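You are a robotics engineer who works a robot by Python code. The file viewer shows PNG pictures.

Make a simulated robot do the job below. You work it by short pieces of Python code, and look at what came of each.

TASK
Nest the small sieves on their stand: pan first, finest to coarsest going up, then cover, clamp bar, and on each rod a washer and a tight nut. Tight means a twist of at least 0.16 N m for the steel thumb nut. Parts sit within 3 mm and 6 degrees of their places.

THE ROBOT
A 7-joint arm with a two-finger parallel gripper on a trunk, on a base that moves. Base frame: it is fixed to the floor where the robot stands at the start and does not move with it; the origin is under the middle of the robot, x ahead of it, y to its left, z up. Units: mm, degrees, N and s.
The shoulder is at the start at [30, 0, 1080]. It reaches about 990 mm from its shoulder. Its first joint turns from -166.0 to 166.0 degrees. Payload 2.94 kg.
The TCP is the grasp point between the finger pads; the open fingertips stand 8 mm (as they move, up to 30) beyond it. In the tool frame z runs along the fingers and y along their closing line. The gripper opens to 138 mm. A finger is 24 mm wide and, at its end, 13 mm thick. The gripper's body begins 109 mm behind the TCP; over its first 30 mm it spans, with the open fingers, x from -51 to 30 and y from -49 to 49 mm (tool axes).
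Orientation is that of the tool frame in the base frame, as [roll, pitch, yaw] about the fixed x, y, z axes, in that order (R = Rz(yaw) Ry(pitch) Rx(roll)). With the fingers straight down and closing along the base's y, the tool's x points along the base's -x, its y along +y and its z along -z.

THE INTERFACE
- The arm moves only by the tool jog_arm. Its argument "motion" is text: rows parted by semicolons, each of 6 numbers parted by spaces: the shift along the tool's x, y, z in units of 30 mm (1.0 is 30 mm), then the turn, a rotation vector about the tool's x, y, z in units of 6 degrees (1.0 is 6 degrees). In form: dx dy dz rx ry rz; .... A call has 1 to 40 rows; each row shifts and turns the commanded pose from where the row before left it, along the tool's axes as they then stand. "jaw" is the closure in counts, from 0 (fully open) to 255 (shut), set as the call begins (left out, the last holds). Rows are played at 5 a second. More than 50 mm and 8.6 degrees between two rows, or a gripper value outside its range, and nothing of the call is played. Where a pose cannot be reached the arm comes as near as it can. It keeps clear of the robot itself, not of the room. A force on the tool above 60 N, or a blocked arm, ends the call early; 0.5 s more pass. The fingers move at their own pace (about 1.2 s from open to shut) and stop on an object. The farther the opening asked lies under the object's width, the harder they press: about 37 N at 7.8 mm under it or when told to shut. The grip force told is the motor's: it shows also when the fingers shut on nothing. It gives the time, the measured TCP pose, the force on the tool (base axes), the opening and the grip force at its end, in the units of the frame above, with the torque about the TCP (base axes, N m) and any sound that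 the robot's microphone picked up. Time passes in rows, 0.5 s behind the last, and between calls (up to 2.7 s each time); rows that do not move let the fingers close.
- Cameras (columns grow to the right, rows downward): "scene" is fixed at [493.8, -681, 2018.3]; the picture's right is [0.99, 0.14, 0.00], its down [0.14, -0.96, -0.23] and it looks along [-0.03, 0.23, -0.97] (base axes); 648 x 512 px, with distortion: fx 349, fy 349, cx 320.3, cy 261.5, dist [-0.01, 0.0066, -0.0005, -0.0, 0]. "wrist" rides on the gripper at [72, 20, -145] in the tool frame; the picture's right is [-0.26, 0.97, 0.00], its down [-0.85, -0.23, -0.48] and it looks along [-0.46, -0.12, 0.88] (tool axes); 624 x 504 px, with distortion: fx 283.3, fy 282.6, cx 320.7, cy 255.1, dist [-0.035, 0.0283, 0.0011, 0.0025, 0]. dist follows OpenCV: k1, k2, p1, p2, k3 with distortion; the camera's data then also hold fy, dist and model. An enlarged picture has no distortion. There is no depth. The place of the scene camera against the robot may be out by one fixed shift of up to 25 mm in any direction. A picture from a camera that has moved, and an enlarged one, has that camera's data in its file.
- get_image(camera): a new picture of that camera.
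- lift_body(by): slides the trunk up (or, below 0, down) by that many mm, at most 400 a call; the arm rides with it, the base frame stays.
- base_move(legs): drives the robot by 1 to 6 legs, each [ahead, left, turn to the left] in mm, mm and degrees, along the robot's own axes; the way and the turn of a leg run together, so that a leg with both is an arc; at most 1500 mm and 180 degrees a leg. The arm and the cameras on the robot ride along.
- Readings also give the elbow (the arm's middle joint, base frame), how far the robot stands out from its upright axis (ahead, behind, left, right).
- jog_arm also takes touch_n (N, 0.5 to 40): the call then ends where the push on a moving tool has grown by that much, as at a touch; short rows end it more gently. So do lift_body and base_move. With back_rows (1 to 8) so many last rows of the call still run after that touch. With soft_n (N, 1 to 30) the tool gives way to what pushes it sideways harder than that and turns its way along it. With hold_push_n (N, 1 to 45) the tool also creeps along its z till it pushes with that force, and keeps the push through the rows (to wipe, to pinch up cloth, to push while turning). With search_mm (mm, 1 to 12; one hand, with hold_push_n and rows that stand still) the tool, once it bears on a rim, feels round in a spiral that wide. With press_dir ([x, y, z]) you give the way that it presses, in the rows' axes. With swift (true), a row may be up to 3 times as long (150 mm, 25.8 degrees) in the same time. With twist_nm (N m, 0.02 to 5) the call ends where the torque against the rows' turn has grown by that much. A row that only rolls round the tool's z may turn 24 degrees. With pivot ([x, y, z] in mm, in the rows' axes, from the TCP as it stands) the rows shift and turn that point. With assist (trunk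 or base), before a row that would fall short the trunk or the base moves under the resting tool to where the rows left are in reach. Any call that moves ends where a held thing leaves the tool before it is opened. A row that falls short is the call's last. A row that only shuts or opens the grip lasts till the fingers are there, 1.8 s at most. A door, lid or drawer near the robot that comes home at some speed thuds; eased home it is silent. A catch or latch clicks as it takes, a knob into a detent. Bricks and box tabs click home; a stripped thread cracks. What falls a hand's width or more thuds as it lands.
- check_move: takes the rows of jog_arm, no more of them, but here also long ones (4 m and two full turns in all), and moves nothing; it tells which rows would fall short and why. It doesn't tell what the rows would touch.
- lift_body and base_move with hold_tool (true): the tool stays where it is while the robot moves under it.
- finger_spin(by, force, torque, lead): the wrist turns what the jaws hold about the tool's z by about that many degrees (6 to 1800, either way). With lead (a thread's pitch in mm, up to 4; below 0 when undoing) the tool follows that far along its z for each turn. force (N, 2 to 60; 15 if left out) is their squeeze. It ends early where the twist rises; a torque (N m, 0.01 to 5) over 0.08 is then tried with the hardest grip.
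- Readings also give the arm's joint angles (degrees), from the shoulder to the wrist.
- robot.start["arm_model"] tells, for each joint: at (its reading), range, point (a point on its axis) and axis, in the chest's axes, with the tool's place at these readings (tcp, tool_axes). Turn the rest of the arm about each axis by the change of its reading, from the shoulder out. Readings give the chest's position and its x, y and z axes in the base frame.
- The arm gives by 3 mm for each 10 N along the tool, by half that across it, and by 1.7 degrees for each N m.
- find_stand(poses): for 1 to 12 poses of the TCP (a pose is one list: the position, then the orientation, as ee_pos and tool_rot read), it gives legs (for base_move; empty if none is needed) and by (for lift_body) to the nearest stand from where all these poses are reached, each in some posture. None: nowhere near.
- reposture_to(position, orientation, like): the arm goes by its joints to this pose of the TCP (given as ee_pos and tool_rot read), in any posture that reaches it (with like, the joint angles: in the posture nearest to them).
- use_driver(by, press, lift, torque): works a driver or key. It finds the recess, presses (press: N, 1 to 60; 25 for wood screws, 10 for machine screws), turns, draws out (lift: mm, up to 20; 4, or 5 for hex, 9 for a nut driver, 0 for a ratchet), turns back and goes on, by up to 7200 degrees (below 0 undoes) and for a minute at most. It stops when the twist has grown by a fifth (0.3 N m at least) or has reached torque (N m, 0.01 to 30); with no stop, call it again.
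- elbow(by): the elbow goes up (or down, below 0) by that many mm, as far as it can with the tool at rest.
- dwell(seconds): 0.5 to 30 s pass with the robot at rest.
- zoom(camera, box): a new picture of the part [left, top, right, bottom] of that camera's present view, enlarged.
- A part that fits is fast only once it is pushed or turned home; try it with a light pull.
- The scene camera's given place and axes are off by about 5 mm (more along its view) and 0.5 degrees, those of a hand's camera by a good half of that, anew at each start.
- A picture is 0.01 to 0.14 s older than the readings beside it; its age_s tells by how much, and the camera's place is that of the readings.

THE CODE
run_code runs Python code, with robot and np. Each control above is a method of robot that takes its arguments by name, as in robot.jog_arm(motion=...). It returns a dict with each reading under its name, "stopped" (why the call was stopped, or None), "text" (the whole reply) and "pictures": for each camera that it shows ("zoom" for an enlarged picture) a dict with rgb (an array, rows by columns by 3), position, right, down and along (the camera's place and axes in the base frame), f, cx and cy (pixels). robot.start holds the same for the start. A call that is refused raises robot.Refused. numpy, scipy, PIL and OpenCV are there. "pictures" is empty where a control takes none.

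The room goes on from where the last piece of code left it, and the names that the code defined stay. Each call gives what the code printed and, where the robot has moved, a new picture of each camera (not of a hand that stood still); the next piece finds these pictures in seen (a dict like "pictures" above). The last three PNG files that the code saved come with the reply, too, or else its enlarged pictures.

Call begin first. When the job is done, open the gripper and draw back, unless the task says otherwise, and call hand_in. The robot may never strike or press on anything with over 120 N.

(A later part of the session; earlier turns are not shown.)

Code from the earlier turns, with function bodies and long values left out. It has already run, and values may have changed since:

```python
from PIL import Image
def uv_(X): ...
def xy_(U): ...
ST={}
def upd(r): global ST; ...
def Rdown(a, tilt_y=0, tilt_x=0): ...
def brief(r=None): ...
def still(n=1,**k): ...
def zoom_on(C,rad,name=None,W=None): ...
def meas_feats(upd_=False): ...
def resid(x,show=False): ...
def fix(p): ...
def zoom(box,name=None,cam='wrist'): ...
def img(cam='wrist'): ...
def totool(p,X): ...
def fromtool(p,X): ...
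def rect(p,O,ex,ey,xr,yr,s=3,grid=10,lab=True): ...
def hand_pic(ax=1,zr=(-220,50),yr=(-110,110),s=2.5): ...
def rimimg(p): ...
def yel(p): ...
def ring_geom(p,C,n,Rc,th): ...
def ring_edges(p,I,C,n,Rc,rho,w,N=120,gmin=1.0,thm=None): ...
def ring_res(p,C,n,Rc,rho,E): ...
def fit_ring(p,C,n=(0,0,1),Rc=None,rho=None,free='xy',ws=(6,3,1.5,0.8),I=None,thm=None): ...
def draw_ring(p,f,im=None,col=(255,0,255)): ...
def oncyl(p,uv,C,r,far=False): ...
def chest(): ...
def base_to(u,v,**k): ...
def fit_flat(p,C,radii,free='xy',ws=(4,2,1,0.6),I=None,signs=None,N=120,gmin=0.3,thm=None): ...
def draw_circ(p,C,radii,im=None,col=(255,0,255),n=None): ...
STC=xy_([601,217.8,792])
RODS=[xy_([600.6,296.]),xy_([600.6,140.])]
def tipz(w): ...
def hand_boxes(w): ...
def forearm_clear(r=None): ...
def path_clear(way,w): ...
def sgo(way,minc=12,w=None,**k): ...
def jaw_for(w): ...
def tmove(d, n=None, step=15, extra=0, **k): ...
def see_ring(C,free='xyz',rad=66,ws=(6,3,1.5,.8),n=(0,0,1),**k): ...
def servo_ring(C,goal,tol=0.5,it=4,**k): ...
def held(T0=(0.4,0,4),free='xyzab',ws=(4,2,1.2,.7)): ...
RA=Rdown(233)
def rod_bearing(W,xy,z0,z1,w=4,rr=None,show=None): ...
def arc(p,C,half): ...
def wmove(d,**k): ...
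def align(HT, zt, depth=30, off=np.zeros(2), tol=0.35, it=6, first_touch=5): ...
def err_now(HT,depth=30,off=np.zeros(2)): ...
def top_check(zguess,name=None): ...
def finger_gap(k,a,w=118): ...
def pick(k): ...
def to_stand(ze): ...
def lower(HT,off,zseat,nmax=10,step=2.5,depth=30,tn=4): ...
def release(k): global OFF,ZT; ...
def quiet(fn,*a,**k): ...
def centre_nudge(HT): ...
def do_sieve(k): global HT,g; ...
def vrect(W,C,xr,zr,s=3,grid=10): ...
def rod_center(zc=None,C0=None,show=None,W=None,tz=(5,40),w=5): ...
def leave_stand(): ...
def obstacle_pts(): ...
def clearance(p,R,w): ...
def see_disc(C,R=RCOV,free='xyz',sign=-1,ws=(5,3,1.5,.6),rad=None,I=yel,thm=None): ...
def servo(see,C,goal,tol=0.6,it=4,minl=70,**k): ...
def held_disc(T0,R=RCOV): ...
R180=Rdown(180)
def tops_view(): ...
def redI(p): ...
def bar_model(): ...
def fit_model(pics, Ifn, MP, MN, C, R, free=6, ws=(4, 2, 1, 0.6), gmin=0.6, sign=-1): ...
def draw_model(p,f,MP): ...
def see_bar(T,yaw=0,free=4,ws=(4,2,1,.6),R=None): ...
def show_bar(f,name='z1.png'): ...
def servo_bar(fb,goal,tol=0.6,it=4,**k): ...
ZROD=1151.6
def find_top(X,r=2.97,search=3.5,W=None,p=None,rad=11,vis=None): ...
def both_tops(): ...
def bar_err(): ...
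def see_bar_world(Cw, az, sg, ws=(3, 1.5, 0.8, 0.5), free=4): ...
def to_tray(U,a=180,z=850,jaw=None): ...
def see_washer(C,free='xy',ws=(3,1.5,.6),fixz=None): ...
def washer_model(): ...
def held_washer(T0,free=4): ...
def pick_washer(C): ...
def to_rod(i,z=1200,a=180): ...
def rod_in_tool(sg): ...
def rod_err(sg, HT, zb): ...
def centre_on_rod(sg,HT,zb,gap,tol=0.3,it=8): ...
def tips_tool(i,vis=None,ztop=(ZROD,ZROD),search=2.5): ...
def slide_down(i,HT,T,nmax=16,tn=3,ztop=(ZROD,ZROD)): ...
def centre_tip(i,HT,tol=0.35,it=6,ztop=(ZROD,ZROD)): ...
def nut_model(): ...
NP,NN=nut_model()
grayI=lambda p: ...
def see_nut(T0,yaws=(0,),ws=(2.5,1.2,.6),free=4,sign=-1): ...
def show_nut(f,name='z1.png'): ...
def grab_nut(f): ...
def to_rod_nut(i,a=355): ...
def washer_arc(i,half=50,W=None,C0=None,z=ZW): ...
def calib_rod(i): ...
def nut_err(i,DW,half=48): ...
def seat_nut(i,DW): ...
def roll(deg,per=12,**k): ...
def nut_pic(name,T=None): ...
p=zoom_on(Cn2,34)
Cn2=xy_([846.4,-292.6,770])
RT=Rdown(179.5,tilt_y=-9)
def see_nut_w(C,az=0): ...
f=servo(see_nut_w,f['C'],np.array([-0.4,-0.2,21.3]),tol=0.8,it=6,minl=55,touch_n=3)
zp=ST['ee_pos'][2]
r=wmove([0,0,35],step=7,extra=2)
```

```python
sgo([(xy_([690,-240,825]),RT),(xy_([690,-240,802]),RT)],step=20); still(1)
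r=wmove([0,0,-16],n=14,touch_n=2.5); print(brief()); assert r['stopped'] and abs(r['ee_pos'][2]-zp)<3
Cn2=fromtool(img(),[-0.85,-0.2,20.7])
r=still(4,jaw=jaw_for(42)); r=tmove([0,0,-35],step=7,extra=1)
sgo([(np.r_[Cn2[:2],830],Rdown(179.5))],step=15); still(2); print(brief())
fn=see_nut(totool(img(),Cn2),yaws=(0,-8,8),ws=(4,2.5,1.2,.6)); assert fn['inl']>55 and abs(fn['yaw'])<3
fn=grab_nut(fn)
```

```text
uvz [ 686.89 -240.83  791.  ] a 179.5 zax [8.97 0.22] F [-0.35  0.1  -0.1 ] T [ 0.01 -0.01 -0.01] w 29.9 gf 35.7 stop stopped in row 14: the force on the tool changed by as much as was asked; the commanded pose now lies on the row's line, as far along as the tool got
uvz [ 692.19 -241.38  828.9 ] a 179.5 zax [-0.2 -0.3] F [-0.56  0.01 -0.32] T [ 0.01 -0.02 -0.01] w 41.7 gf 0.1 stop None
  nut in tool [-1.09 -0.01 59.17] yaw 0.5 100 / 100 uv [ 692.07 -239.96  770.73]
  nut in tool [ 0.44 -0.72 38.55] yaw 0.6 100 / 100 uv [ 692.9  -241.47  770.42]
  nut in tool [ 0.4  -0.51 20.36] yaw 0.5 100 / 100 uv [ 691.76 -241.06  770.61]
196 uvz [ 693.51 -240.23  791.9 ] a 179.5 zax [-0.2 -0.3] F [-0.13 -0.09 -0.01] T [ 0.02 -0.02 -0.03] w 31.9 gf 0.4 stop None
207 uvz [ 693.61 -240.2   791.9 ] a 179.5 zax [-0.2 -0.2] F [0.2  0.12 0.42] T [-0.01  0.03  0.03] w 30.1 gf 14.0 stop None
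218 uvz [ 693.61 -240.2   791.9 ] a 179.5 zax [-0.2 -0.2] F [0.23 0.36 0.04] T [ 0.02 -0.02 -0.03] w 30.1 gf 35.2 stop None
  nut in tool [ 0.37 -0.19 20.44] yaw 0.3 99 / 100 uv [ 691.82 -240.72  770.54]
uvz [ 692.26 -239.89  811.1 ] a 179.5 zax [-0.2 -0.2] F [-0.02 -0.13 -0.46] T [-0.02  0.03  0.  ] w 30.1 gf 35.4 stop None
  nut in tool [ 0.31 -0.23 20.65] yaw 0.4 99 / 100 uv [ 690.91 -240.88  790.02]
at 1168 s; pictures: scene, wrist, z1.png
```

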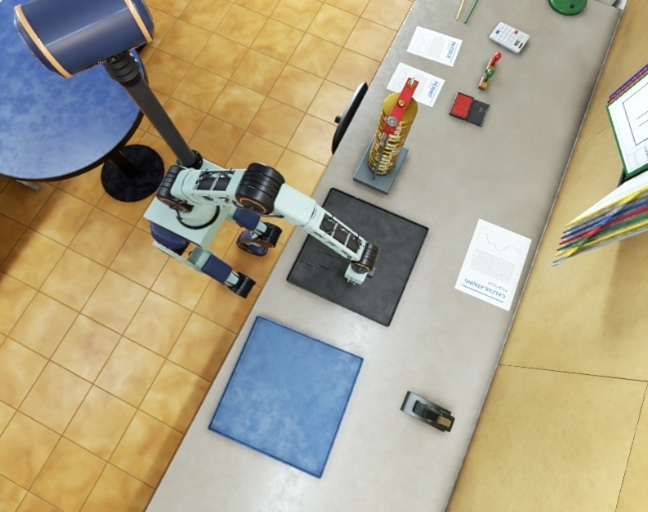

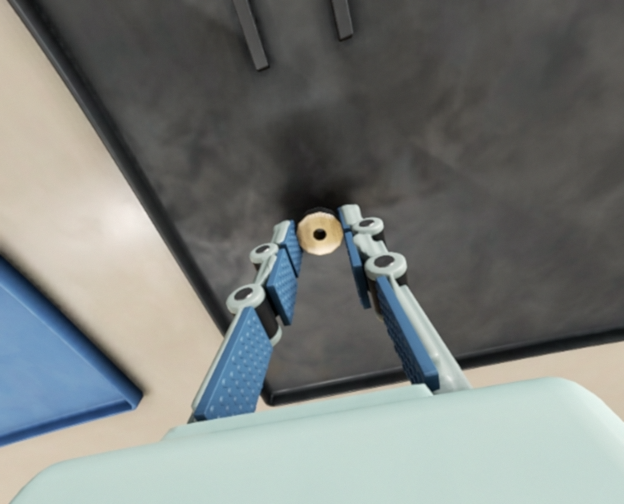

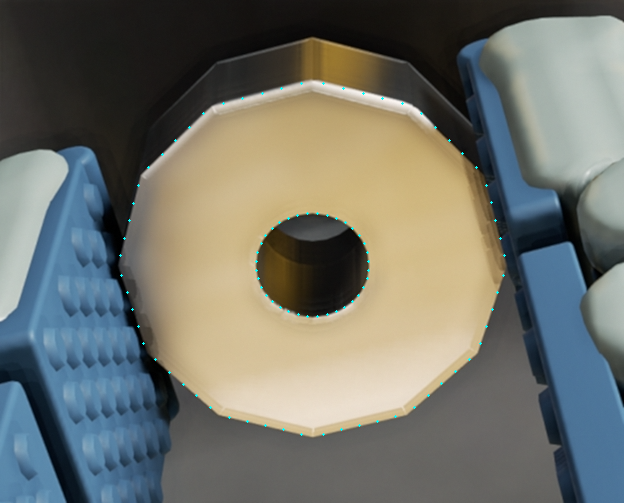

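```python
NT=fn['T'].copy(); NB=NT[2]+14.7
sgo([(xy_([690,-240,900]),R180),(xy_([540,-290,950]),R180)],step=30)
base_to(70,-250); base_to(70,-40); 
if abs(chest()[1]+15)>10: base_to(70,-15)
r=upd(robot.lift_body(by=140)); print(chest(),brief())
U=uv_(RODS[0])
sgo([(xy_([510,80,1230]),R180),(xy_([560,U[1],1240]),Rdown(230))],step=30,astep=8)
sgo([(np.r_[RODS[0],1240],Rdown(290)),(np.r_[RODS[0],1238],Rdown(355))],step=30,astep=8); still(2)
sgo([(np.r_[RODS[0],1236],Rdown(355))]); still(2); print(brief(),ST['joint angles'])
DW=calib_rod(0); nut_pic('z2.png')
```

```text
[  68.95  -14.24 1220.  ] uvz [ 514.64  -12.31 1088.8 ] a 180.2 zax [-0.2 -0.1] F [-1.52 -0.16 -0.1 ] T [-0.01 -0.01 -0.02] w 30.1 gf 35.3 stop None
uvz [ 600.5   295.13 1236.2 ] a 355.3 zax [-0.31 -0.08] F [ 0.43  0.01 -0.59] T [ 0.    0.03 -0.02] w 30.1 gf 35.1 stop None [-13.2, 39.6, 37.5, 57.4, -22.7, 89.6, -131.4]
tip [ 0.43 -1.13 85.04] 3.2 washer [  1.13  -0.81 106.24] 121 tip-washer [-0.63  0.4  21.2 ]
at 1187 s; pictures: scene, wrist, z1.png, z2.png
```

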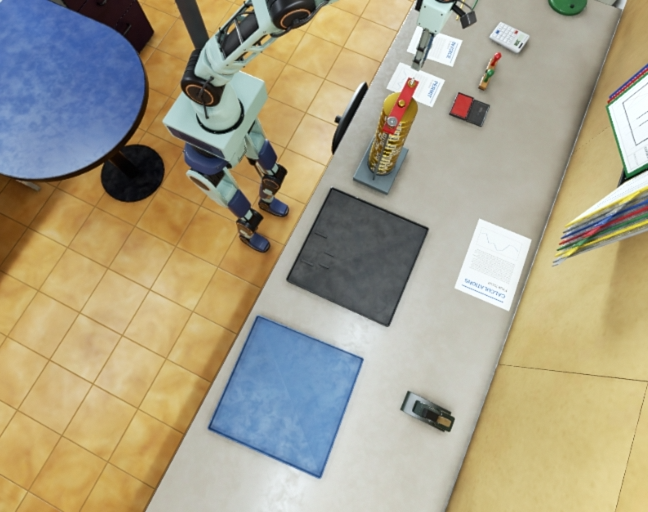

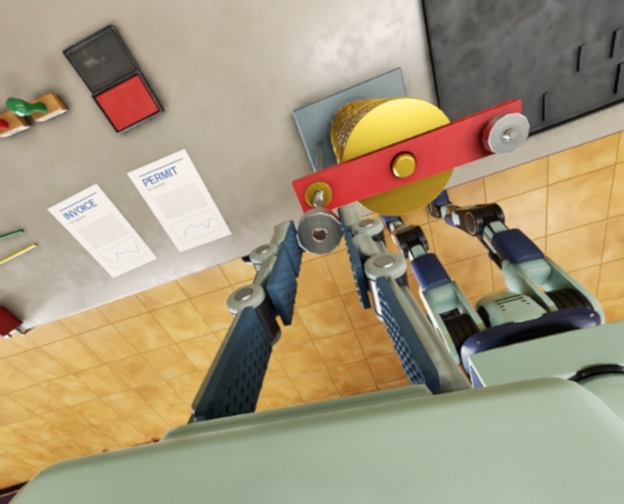

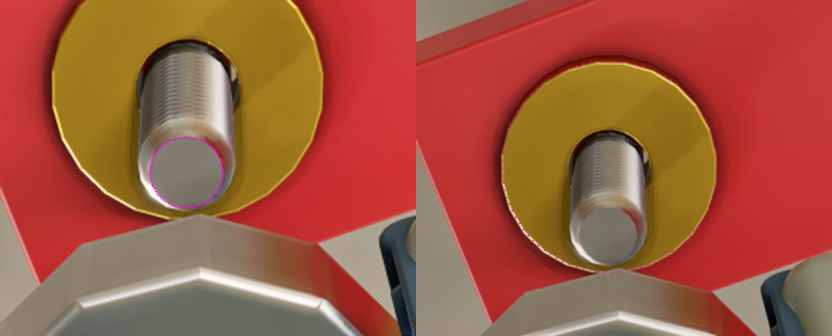

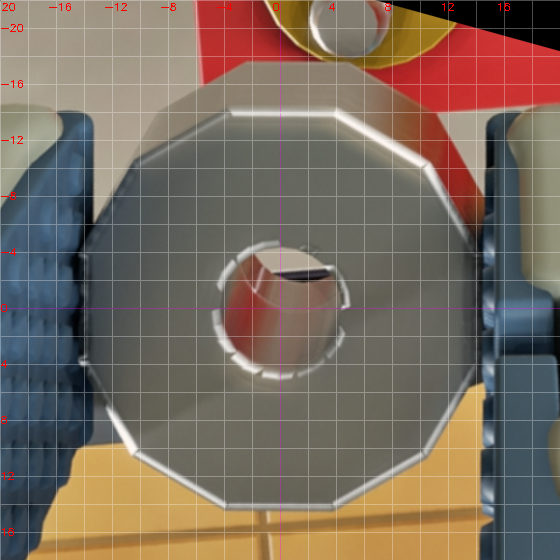

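```python
seat_nut(0,DW); print(brief())
if not ST['stopped']:
    for k in range(7):
        r=tmove([0,0,1.5],n=2,touch_n=3); print(brief()[:170])
        if r['stopped'] or r['ft_force'][2]>3: break
nut_pic('z2.png')
```

```text
[ 0.12 -0.91] 49.6901535031452
err [-0.57 -0.74] gap 10.5 84 z 1197.0 F [ 0.31  1.04 -0.8 ] 
err [0.13 1.01] gap 7.5 84 z 1195.3 F [-0.7  -0.11 -1.  ] 
err [ 0.57 -0.08] gap 4.9 84 z 1191.8 F [-0.22  0.04 -0.2 ] 
err [ 0.49 -0.16] gap 4.9 84 z 1191.8 F [ 0.32 -0.01 -0.5 ] 
err [-1.25 -0.49] gap 3.8 84 z 1190.3 F [-0.04 -0.54  0.1 ] 
err [-0.05 -0.02] gap 3.4 84 z 1189.5 F [ 0.15 -0.48 -1.  ] 
err [-0.14  0.06] gap 2.2 84 z 1188.1 F [-0.45 -0.56  0.3 ] 
err [-0.96  0.12] gap -0.7 84 z 1185.7 F [-1.24 -0.39  0.1 ] 
err [-0.22  0.04] gap -1.0 84 z 1185.7 F [ 1.56 -1.3  -1.  ] TOUCH
uvz [ 599.8   296.37 1185.7 ] a 355.3 zax [-0.22 -0.18] F [ 1.56 -1.3  -1.  ] T [ 0.   -0.04 -0.02] w 30.1 gf 35.8 stop stopped in row 2: the force on the tool changed by as much as was asked; the commanded pose now lies on the row's line, as far along as the tool got
at 1197 s; pictures: scene, wrist, z1.png, z2.png
```

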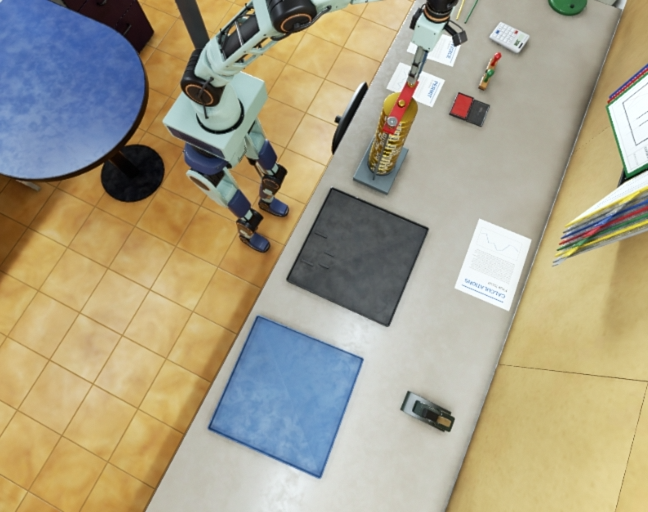

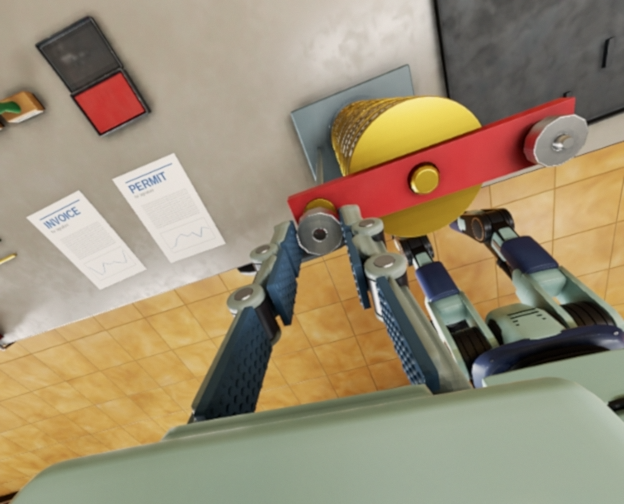

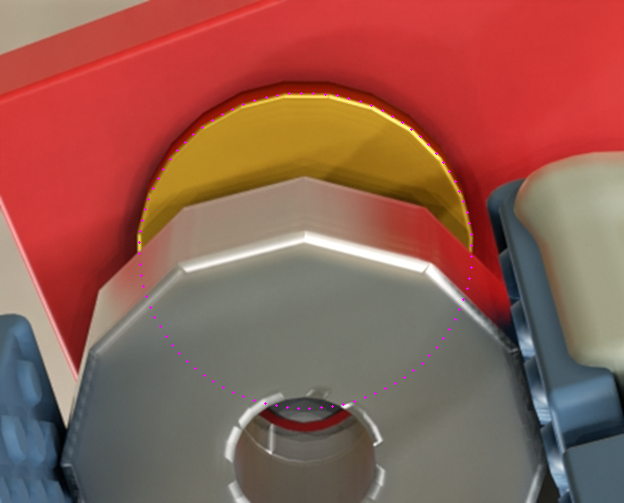

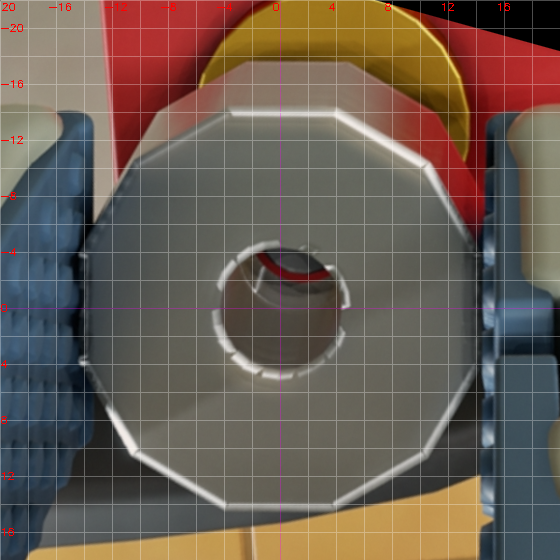

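```python
def ease_down(zmin,nmax=16):
    for k in range(nmax):
        r=still(2); F=np.array(r['mean force']); c=np.clip(F[:2]*0.18,-.5,.5) if np.linalg.norm(F[:2])>0.8 else np.zeros(2)
        r=wmove([*c,-1.4],n=2,touch_n=3.5); print('z %.1f'%r['ee_pos'][2],'Fbefore',uv_(F),'F',uv_(r['ft_force']),'w',r['gripper_width'],'TOUCH' if r['stopped'] else '')
        if (r['stopped'] or r['ft_force'][2]>3) and (r['ee_pos'][2]<zmin or k>5): break
        if r['ee_pos'][2]<zmin-5: break
ease_down(1174.5); nut_pic('z2.png')
```

```text
z 1185.6 Fbefore [ 1.03 -1.45 -1.19] F [ 3.2 -1.2 -0.5] w 30.1 TOUCH
z 1183.7 Fbefore [ 2.1   0.07 -0.42] F [ 1.12 -0.91  0.7 ] w 30.1 
z 1182.4 Fbefore [ 1.42 -0.64 -0.32] F [ 1.13 -0.59 -0.4 ] w 30.1 
z 1182.5 Fbefore [ 2.29 -1.44  0.56] F [ 1.38 -0.72 -0.6 ] w 30.1 
z 1179.1 Fbefore [ 1.25 -0.66 -0.13] F [ 0.87  0.58 -0.5 ] w 30.1 
z 1177.8 Fbefore [ 1.75  0.11 -0.41] F [-0.45 -0.56 -0.8 ] w 30.1 
z 1176.8 Fbefore [-0.46  0.06 -0.76] F [-0.35  0.1  -0.2 ] w 30.1 
z 1176.4 Fbefore [-0.09  0.15 -0.61] F [ 0.67  0.21 -0.4 ] w 30.1 
z 1173.9 Fbefore [-0.12 -0.12 -0.51] F [ 0.28 -0.23 -1.1 ] w 30.1 
z 1172.6 Fbefore [ 0.29 -0.56 -0.47] F [-0.6  -0.08 -1.2 ] w 30.1 
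z 1172.6 Fbefore [ 0.16 -1.11 -1.73] F [ 0.59 -2.23  1.4 ] w 30.1 
z 1172.6 Fbefore [ 1.05 -1.96  2.23] F [ 1.79 -2.06  3.9 ] w 30.1
at 1212 s; pictures: scene, wrist, z2.png
```

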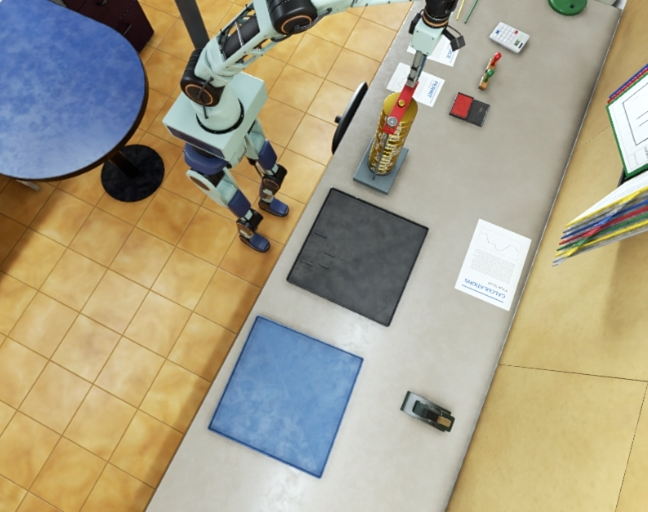

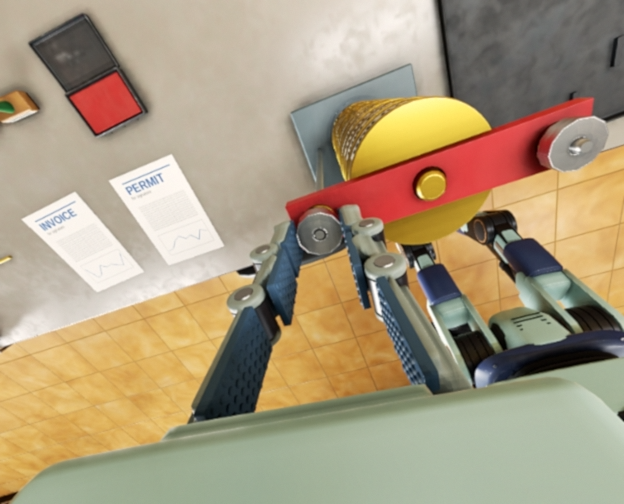

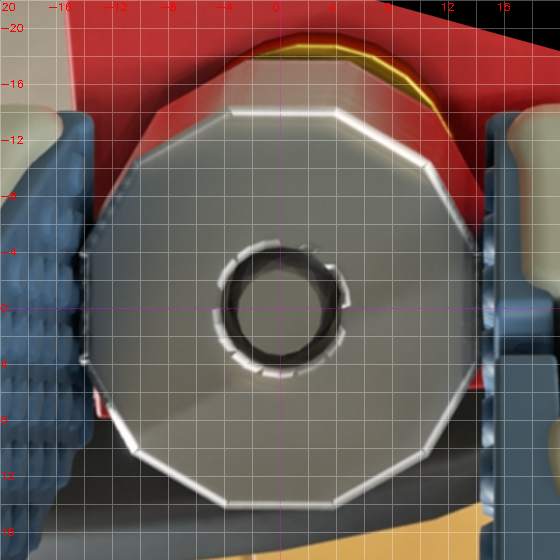

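```python
r=wmove([*xy_([0.3,-0.4]),0],extra=1)
r=roll(300,hold_push_n=4,twist_nm=0.13); print(brief(),ST['joint angles'])
for k in range(5):
    r=tmove([0,0,-1.2],n=2,extra=2); print(brief())
    if r['mean force'][2]<-3.5: break
nut_pic('z1.png')
```

```text
uvz [ 599.54  296.19 1171.2 ] a 54.6 zax [0.03 0.22] F [-3.3   1.17  3.1 ] T [ 0.01 -0.05  0.  ] w 30.1 gf 34.8 stop None [-44.7, 37.8, -22.6, 67.0, 14.2, 77.7, 148.6]
uvz [ 599.64  296.22 1171.2 ] a 54.6 zax [0.03 0.22] F [-2.6   1.72  0.53] T [ 0.04 -0.06  0.03] w 30.1 gf 35.4 stop None
uvz [ 599.51  296.28 1171.2 ] a 54.6 zax [0.06 0.08] F [-2.95  1.79 -0.9 ] T [-0.01 -0.06  0.02] w 30.1 gf 36.0 stop None
uvz [ 599.61  296.31 1171.2 ] a 54.6 zax [0.06 0.08] F [-2.36  0.71 -3.47] T [-0.01 -0.06 -0.01] w 30.1 gf 34.9 stop None
uvz [ 599.71  296.34 1171.2 ] a 54.6 zax [-0.36  0.01] F [-4.86  0.37 -7.06] T [-0.15 -0.1  -0.05] w 30.1 gf 35.6 stop None
at 1222 s; pictures: scene, wrist, z1.png
```

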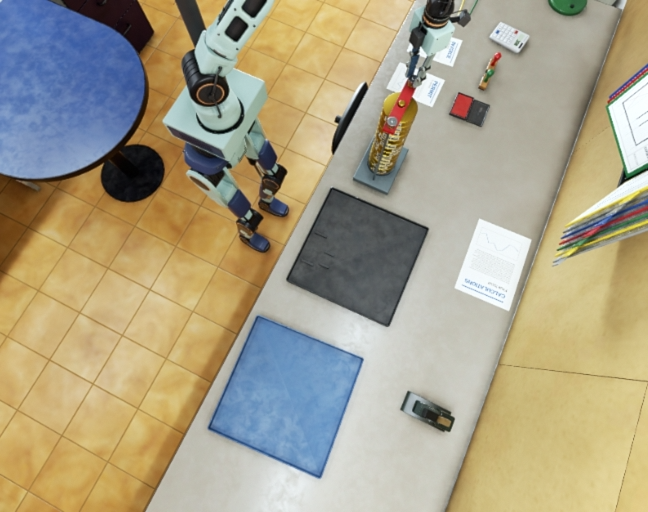

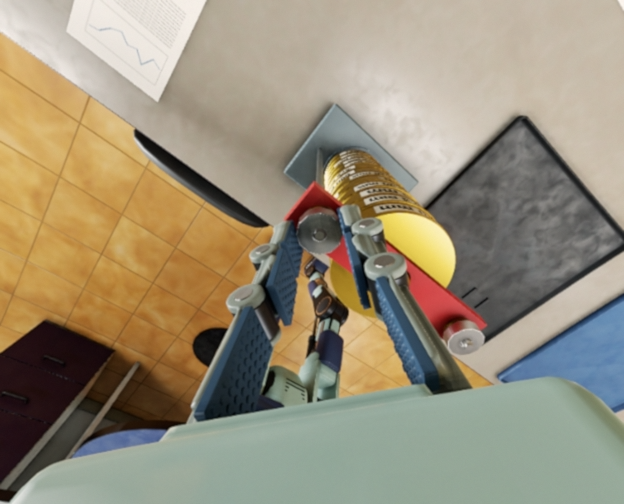

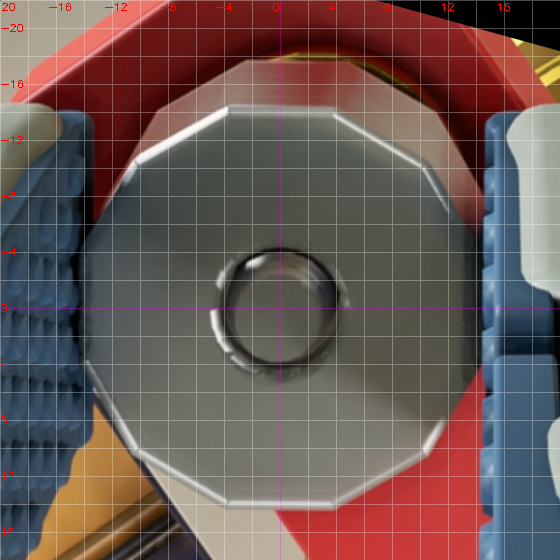

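```python
r=wmove([*xy_([-0.6,0.2]),-2.6],n=2,extra=2); print(brief())
r=still(3,jaw=jaw_for(42)); r=roll(-150,per=20); r=still(2); print(brief(),ST['joint angles'])
def centre_open(i,ztcp,tol=0.4,it=6):
    for k in range(it):
        C,p,s_=find_top(np.r_[RODS[i],ZROD],search=3.5); T=totool(p,C); e=T[:2]-[0.3,-0.2]; dz=p['tool'][0][2]-ztcp; print('  tip',T,'%.1f'%s_)
        assert s_>2
        if (np.linalg.norm(e)<tol and abs(dz)<1.2) or k==it-1: break
        r=tmove([*e*(0.55 if np.linalg.norm(e)<2 else .85),dz*0.8 if abs(dz)>=1.2 else 0],step=5,extra=1,touch_n=4); assert not r['stopped']
centre_open(0,1171.5)
r=upd(robot.finger_spin(by=1080,force=15,lead=1.25)); print(brief(),r['text'].split('chest axes')[1].split('\n',1)[1]); nut_pic('z1.png')
r=upd(robot.finger_spin(by=720,force=15,lead=1.25)); print(r['text']); nut_pic('z2.png')
```

```text
uvz [ 599.61  296.31 1171.2 ] a 54.8 zax [-0.08  0.06] F [-2.52  0.52 -1.96] T [-0.1   0.01 -0.07] w 30.1 gf 34.8 stop None
uvz [ 600.37  296.24 1171.4 ] a 205.0 zax [0.1  0.27] F [-0.03  0.04  0.56] T [-0.01  0.02 -0.02] w 41.9 gf 0.1 stop None [-27.6, 36.1, 7.4, 67.4, -4.3, 76.6, 9.5]
  tip [-1.26 -0.04 20.2 ] 6.4
  tip [ 0.84  0.73 21.01] 5.7
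  tip [ 0.59  0.39 21.11] 5.7
  tip [ 0.62  0.46 21.11] 5.5
  tip [-0.06 -0.57 18.87] 5.5
  tip [-0.6  -0.68 19.43] 6.0
uvz [ 600.68  295.91 1166.6 ] a 204.3 zax [-0.31  0.19] F [ 0.36 -0.28  0.28] T [0.01 0.   0.02] w 42.8 gf 0.0 stop None fingers rolled: 1080.0
strokes: 8
t: 1320.9
ee_pos: [660.8, 104.9, 1165.2]
tool_rot: [179.9, 0.7, -90.3]
ft_force: [-0.6, -0.1, 0.7]
mean force: [0.02, -0.1, 0.01]
torque: [-0.03, 0.0, 0.01]
gripper_width: 42.1
grip_force: 0.0
joint angles: [-17.3, 38.3, 25.1, 67.8, -14.9, 76.8, -66.2]
elbow: [341.3, -31.5, 1482.4]
trunk travel left (down, up): [-440.0, 13.0]
robot x, y, heading: [64.1, -37.4, -17.3]
stands out: [585.0, 283.0, 364.0, 283.0]
chest position: [61.6, -34.1, 1220.0]
chest axes: [[0.9542, -0.2993, 0.0], [0.2993, 0.9542, 0.0], [0.0, 0.0, 1.0]]
fingers rolled: 97.0
strokes: 4
stopped: it turns too hard, or the strokes slip, at about 0.72 N m
at 1321 s; pictures: scene, wrist, z1.png, z2.png
```

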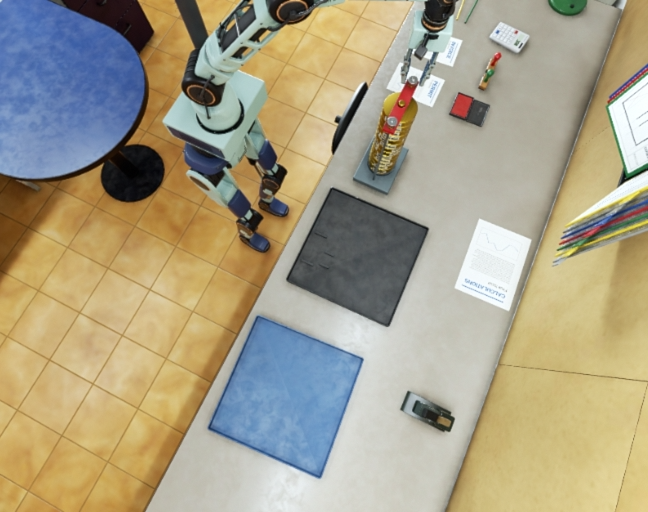

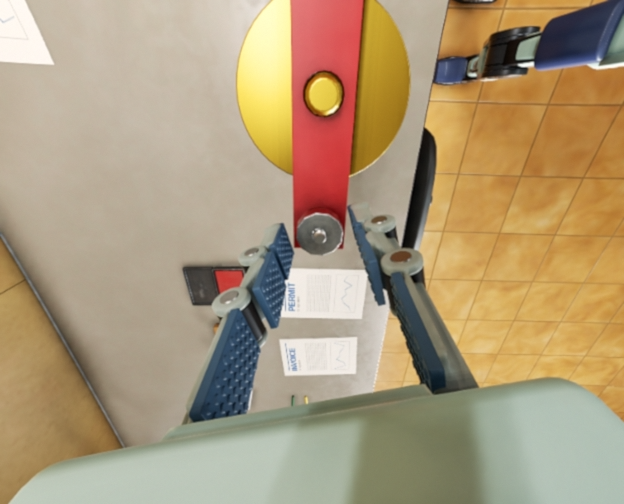

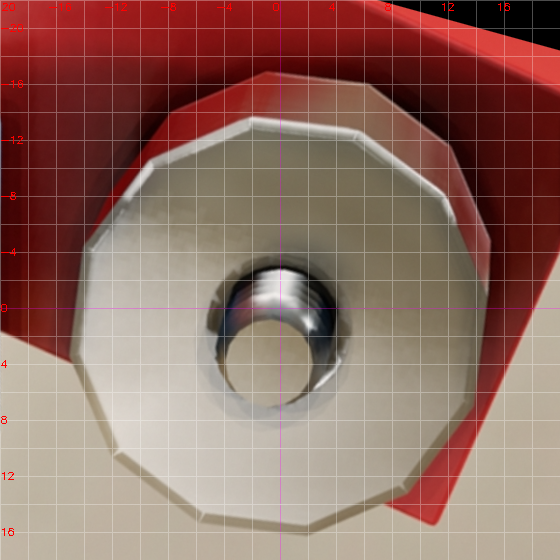

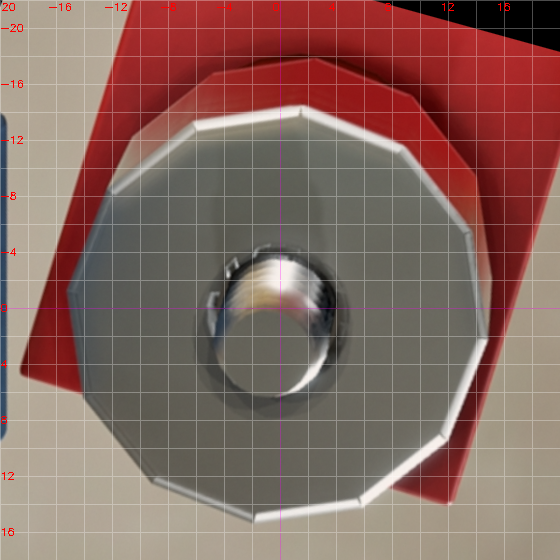

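```python
r=tmove([0,0,-50],step=8,extra=1,touch_n=4); print(brief())
sgo([(np.r_[RODS[1],1215],Rdown(300))],step=20,astep=8,jaw=jaw_for(44)); still(2)
sgo([(np.r_[RODS[1],1200],Rdown(300))]); still(2); print(brief(),ST['joint angles'])
centre_open(1,1195,tol=1,it=3); centre_open(1,1166.5,it=7)
for j in (jaw_for(33),jaw_for(26),jaw_for(18)):
    r=still(3,jaw=j)
print(brief()); nut_pic('z1.png')
tot=0
for k in range(24):
    a0=ST['tool_rot'][2]; r=roll(10,per=3.4,twist_nm=0.15); r2=still(2); d=(a0-r2['tool_rot'][2]+180)%360-180; tot+=d
    print('turned %.1f'%tot,'Tz',r['torque'][2],r2['torque'][2],'F',uv_(r2['mean force']),'w',r2['gripper_width'],r['stopped'] and 'STOP')
    if r['stopped'] or abs(r2['torque'][2])>0.15: break
nut_pic('z2.png')
```

```text
uvz [ 600.46  297.63 1215.3 ] a 287.0 zax [-0.3   0.64] F [-0.41  0.29  0.2 ] T [-0.01 -0.01 -0.03] w 42.1 gf 0.1 stop None
uvz [ 602.07  138.09 1199.7 ] a 300.0 zax [-0.11 -0.41] F [-0.2  -0.25 -0.09] T [-0.03  0.02  0.03] w 44.1 gf 0.0 stop None [1.4, 26.3, 26.7, 81.2, -12.2, 75.5, -94.2]
  tip [-3.9  -0.1  49.11] 3.1
  tip [ 0.41 -0.65 44.52] 2.9
  tip [ 0.46 -0.58 44.52] 2.9
  tip [ 1.98 -1.26 19.5 ] 3.0
  tip [ 0.95 -0.17 15.74] 3.2
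  tip [ 1.   -0.43 15.15] 3.3
  tip [-0.04 -0.54 16.06] 3.2
  tip [ 0.23  0.11 15.75] 3.3
uvz [ 600.79  140.52 1168.5 ] a 300.1 zax [-0.2  -0.46] F [-0.01  0.04  0.18] T [-0.02 -0.05  0.01] w 29.8 gf 34.4 stop None
turned 10.0 Tz -0.01 -0.04 F [ 0.43 -0.07 -0.3 ] w 29.8 None
turned 20.2 Tz 0.03 0.0 F [ 1.31 -1.21  0.16] w 29.8 None
turned 30.1 Tz 0.0 0.01 F [ 2.82 -0.28  0.24] w 29.8 None
turned 39.7 Tz 0.04 0.02 F [ 2.52  0.59 -0.26] w 29.8 None
turned 49.9 Tz 0.04 0.05 F [ 3.55 -0.72  0.02] w 29.8 None
turned 60.3 Tz 0.0 0.01 F [5.71 0.14 0.84] w 29.8 None
turned 69.7 Tz 0.03 0.04 F [ 3.47 -0.91  0.62] w 29.8 None
turned 79.7 Tz 0.06 0.01 F [ 3.87 -0.71  0.13] w 29.8 None
turned 89.8 Tz 0.02 0.04 F [ 1.64 -1.92  0.4 ] w 29.8 None
turned 99.5 Tz 0.04 0.06 F [ 1.3  -1.77  0.47] w 29.8 None
turned 110.0 Tz -0.03 0.02 F [ 3.72 -2.31  0.41] w 29.8 None
turned 119.7 Tz 0.05 0.04 F [ 3.4  -1.37  0.35] w 29.8 None
turned 129.9 Tz 0.06 0.0 F [-0.35 -0.81 -0.49] w 29.2 None
turned 138.6 Tz -0.22 -0.19 F [-0.22 -0.15  0.54] w 27.3 STOP
at 1357 s; pictures: scene, wrist, z1.png, z2.png
```

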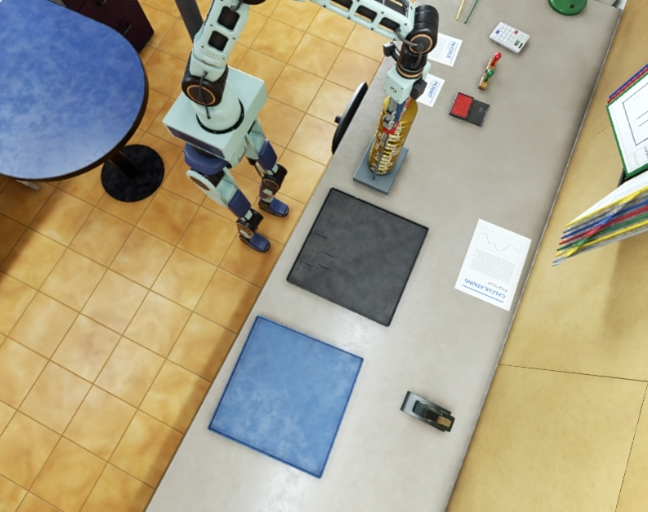

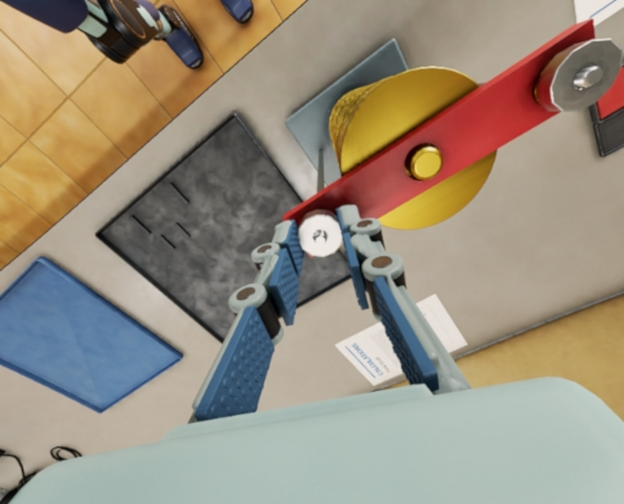

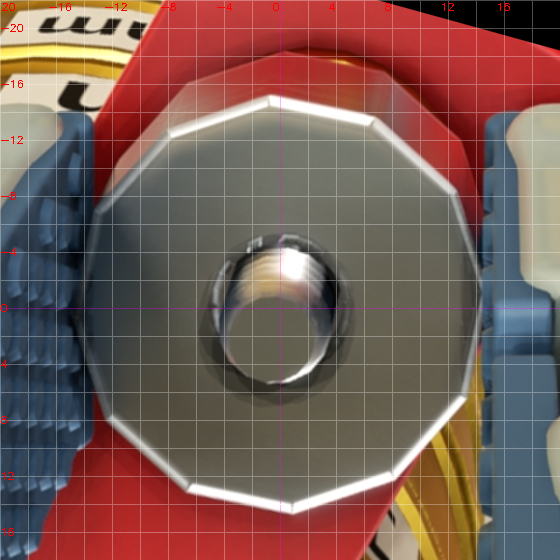

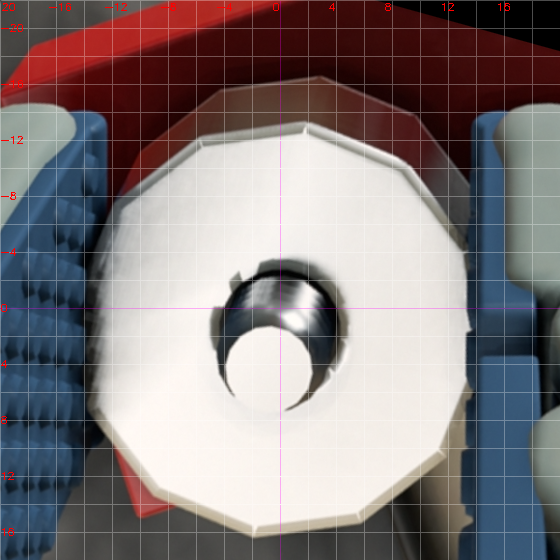

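```python
def snds(r): return [l for l in r['text'].split('\n') if 'sound' in l or 'heard' in l or 'crack' in l]
def tighten(target=0.4,nmax=40,step=2):
    tot=0
    for k in range(nmax):
        a0=ST['tool_rot'][2]; r=roll(step,per=1); r2=still(2); tot+=(a0-r2['tool_rot'][2]+180)%360-180
        T=(r['torque'][2]+r2['torque'][2])/2
        print('turned %.1f Tz %.2f'%(tot,T),'F',uv_(r2['mean force']),'w',r2['gripper_width'],'gf',r2['grip_force'],snds(r),snds(r2))
        if T>target: return True
    return False
r=still(2,jaw=255); print(brief())
print(tighten(nmax=20)); nut_pic('z1.png')
```

```text
uvz [ 599.07  141.34 1166.6 ] a 161.5 zax [-0.03 -0.41] F [0.38 0.01 2.39] T [ 0.   -0.01 -0.2 ] w 27.3 gf 35.6 stop None
turned 0.7 Tz 0.43 F [ 0.13 -0.43  2.32] w 28.1 gf 35.9 [] []
True
at 1359 s; pictures: scene, wrist, z1.png
```

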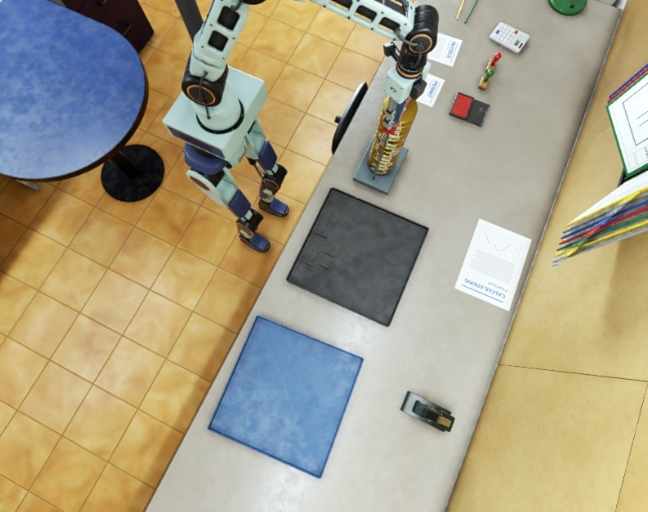

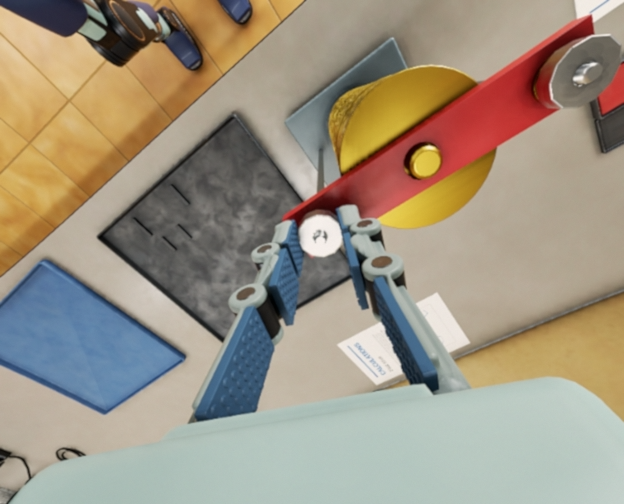

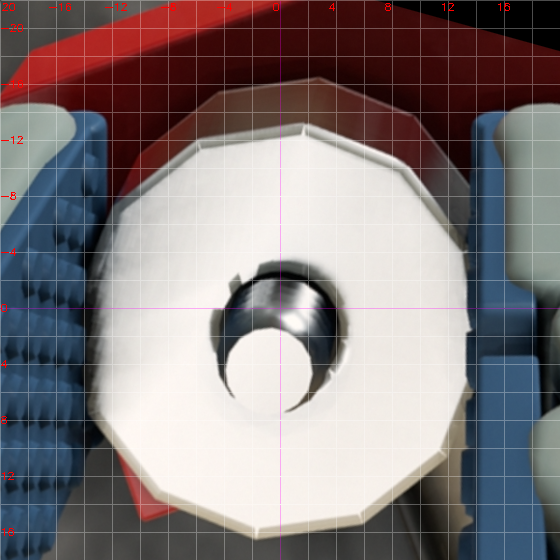

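```python
print([still(2)['torque'][2] for _ in range(4)])
r=still(4,jaw=jaw_for(44)); print(brief(),snds(r))
r=tmove([0,0,-50],step=8,extra=1,touch_n=4); print(brief())
sgo([(np.r_[RODS[0],1215],Rdown(250))],step=20,astep=8); still(2)
sgo([(np.r_[RODS[0],1200],Rdown(250))]); still(2); print(brief(),ST['joint angles'])
centre_open(0,1195,tol=1,it=3); centre_open(0,1166.0,it=7)
for j in (jaw_for(33),jaw_for(27),jaw_for(24)):
    r=still(3,jaw=j); print(brief())
nut_pic('z1.png')
```

```text
[0.4, 0.44, 0.39, 0.39]
uvz [ 599.99  141.74 1167.7 ] a 159.7 zax [ 0.05 -0.44] F [-0.03 -0.1   0.56] T [0.04 0.01 0.02] w 44.1 gf 0.1 stop None []
uvz [ 599.43  141.87 1216.8 ] a 159.7 zax [ 0.05 -0.44] F [-0.13 -0.25  0.  ] T [-0.   -0.03  0.03] w 44.1 gf 0.0 stop None
uvz [ 601.1   293.53 1199.4 ] a 250.0 zax [ 0.32 -0.01] F [-0.1   0.18 -0.17] T [-0.02  0.02  0.04] w 44.1 gf 0.0 stop None [-21.5, 36.3, 18.5, 63.7, -11.2, 81.3, -31.9]
  tip [-2.13  1.17 48.56] 2.4
  tip [ 0.26  0.01 45.25] 2.7
  tip [ 0.09 -1.28 44.18] 2.6
  tip [ 0.09 -1.28 44.18] 2.7
  tip [ 1.19 -0.57 19.07] 2.7
  tip [ 1.14 -0.77 15.56] 3.0
  tip [ 0.34  0.1  15.64] 3.1
  tip [ 0.45  0.03 15.64] 2.9
  tip [ 0.31 -0.08 14.41] 2.8
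uvz [ 601.47  296.06 1165.8 ] a 250.0 zax [ 0.32 -0.01] F [-0.15 -0.13  0.2 ] T [-0.03  0.01  0.  ] w 32.8 gf 0.1 stop None
uvz [ 601.12  296.16 1165.8 ] a 250.0 zax [ 0.32 -0.01] F [-0.54  0.12 -0.04] T [0.02 0.02 0.  ] w 28.9 gf 6.1 stop None
uvz [ 601.12  296.16 1165.8 ] a 250.3 zax [0.22 0.03] F [-0.49  0.26  0.24] T [ 0.04 -0.02 -0.13] w 28.9 gf 17.4 stop None
at 1377 s; pictures: scene, wrist, z1.png
```

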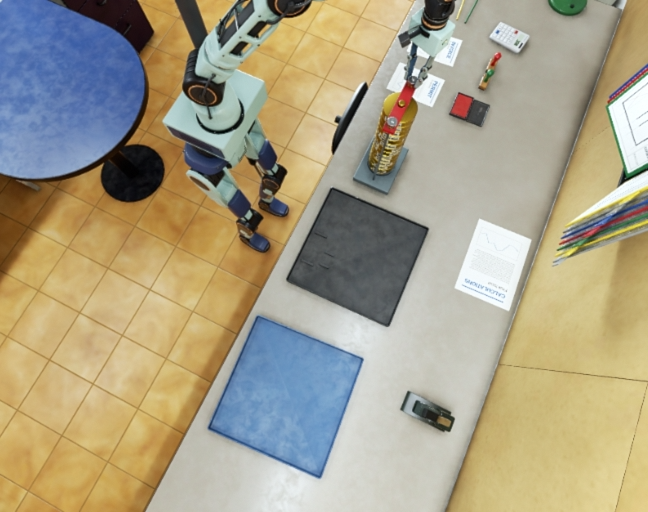

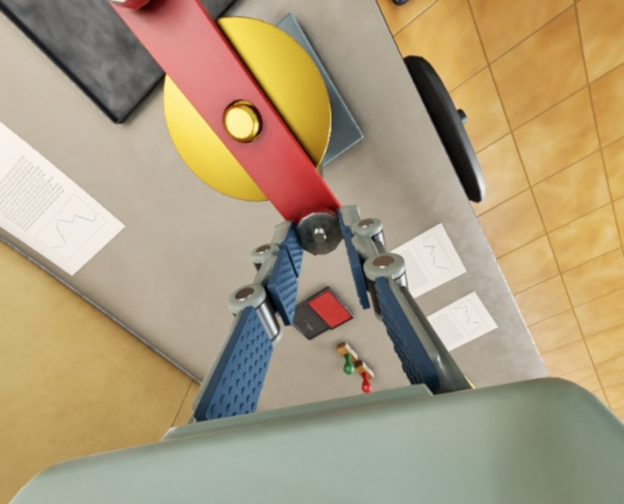

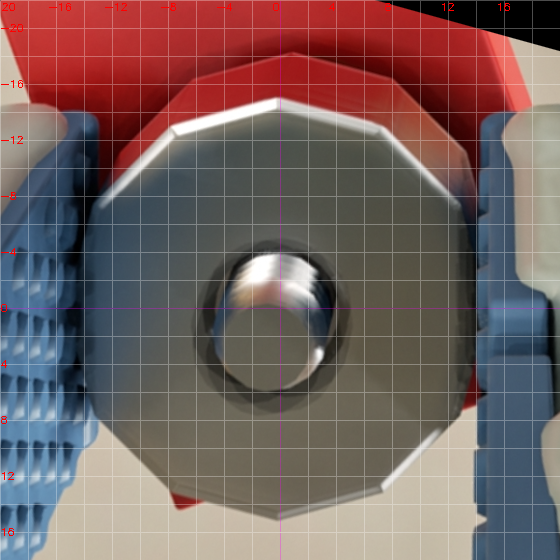

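```python
print(tighten(target=0.08,nmax=14,step=1))
r=still(3,jaw=jaw_for(18)); print(brief())
print(tighten(target=0.33,nmax=20,step=1))
print([still(2)['torque'][2] for _ in range(4)]); nut_pic('z1.png')
```

```text
turned 1.1 Tz 0.01 F [-1.2   1.57  0.18] w 28.9 gf 17.0 [] []
turned 2.1 Tz -0.01 F [-1.56  1.82 -0.36] w 28.9 gf 16.8 [] []
turned 3.3 Tz -0.04 F [-2.55 -0.02  0.36] w 28.6 gf 15.9 [] []
turned 4.3 Tz -0.01 F [-3.29  0.97 -0.18] w 28.6 gf 14.6 [] []
turned 5.1 Tz -0.06 F [-2.96  1.19 -0.04] w 28.4 gf 15.6 [] []
turned 6.1 Tz -0.02 F [-2.48  0.25  0.07] w 28.4 gf 14.0 [] []
turned 6.7 Tz 0.07 F [-1.96 -0.35  1.98] w 28.4 gf 13.8 [] []
turned 7.5 Tz 0.14 F [-2.69  0.05  0.21] w 27.5 gf 13.7 [] []
True
uvz [ 601.21  295.55 1165.6 ] a 242.6 zax [-0.22  0.23] F [-3.17  0.23  0.52] T [0.   0.05 0.13] w 27.5 gf 35.5 stop None
turned 0.7 Tz 0.33 F [-3.17  0.15  0.59] w 27.5 gf 35.5 [] []
turned 1.5 Tz 0.49 F [-1.6   1.58  0.31] w 28.2 gf 35.7 [] []
True
[0.44, 0.44, 0.49, 0.49]
at 1390 s; pictures: scene, wrist, z1.png
```

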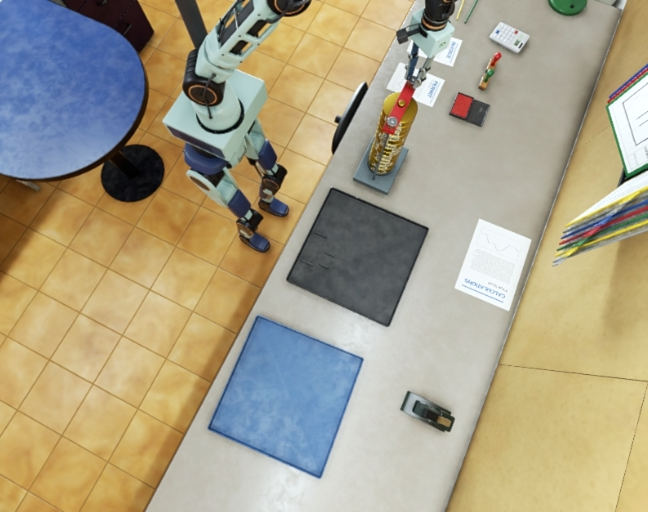

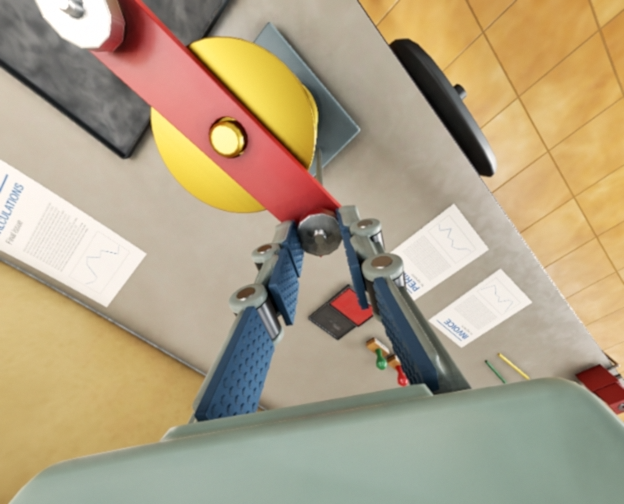

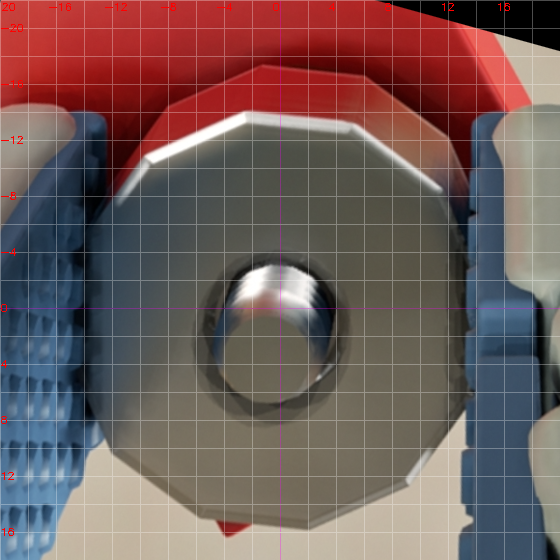

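```python
r=still(4,jaw=jaw_for(46)); print(brief(),snds(r))
r=tmove([0,0,-65],step=8,extra=1,touch_n=4); print(brief())
sgo([(xy_([540,200,1240]),RA),(xy_([510,40,1220]),RA),(xy_([560,-60,1130]),RA)],step=30,astep=8,minc=25); still(2,jaw=0)
sgo([(xy_([520,20,1130]),Rdown(232,tilt_y=-60))],step=30,astep=6,w=138,minc=30); still(2); print(brief(),ST['joint angles'])
W=img(); im,p=vrect(W,STC,(-75,75),(1070,1165),s=7,grid=0); Image.fromarray(im).save('z1.png'); print(uv_(W['position']))
sgo([(xy_([520,20,1010]),Rdown(232,tilt_y=-50))],step=30,astep=6,w=138,minc=30); still(2)
W=img(); im,p=vrect(W,STC,(-90,90),(760,1160),s=2.6,grid=0); Image.fromarray(im).save('z2.png')
```

```text
uvz [ 600.4   296.14 1164.8 ] a 240.1 zax [-0.07  0.27] F [-0.2   0.33  0.18] T [-0.05 -0.01  0.02] w 45.9 gf 0.0 stop None []
uvz [ 600.36  297.6  1230.2 ] a 240.1 zax [-0.07  0.27] F [ 0.62 -0.64  0.1 ] T [-0.02 -0.01 -0.03] w 45.9 gf 0.0 stop None
uvz [ 519.68   18.58 1132.4 ] a 232.2 zax [30.19 39.25] F [0.06 0.01 0.08] T [-0.01 -0.01 -0.02] w 137.6 gf 0.2 stop None [38.0, 14.0, 9.8, 138.1, 81.1, 57.3, -146.9]
[ 405.14  -95.89 1141.56]
at 1406 s; pictures: scene, wrist, z1.png, z2.png
```

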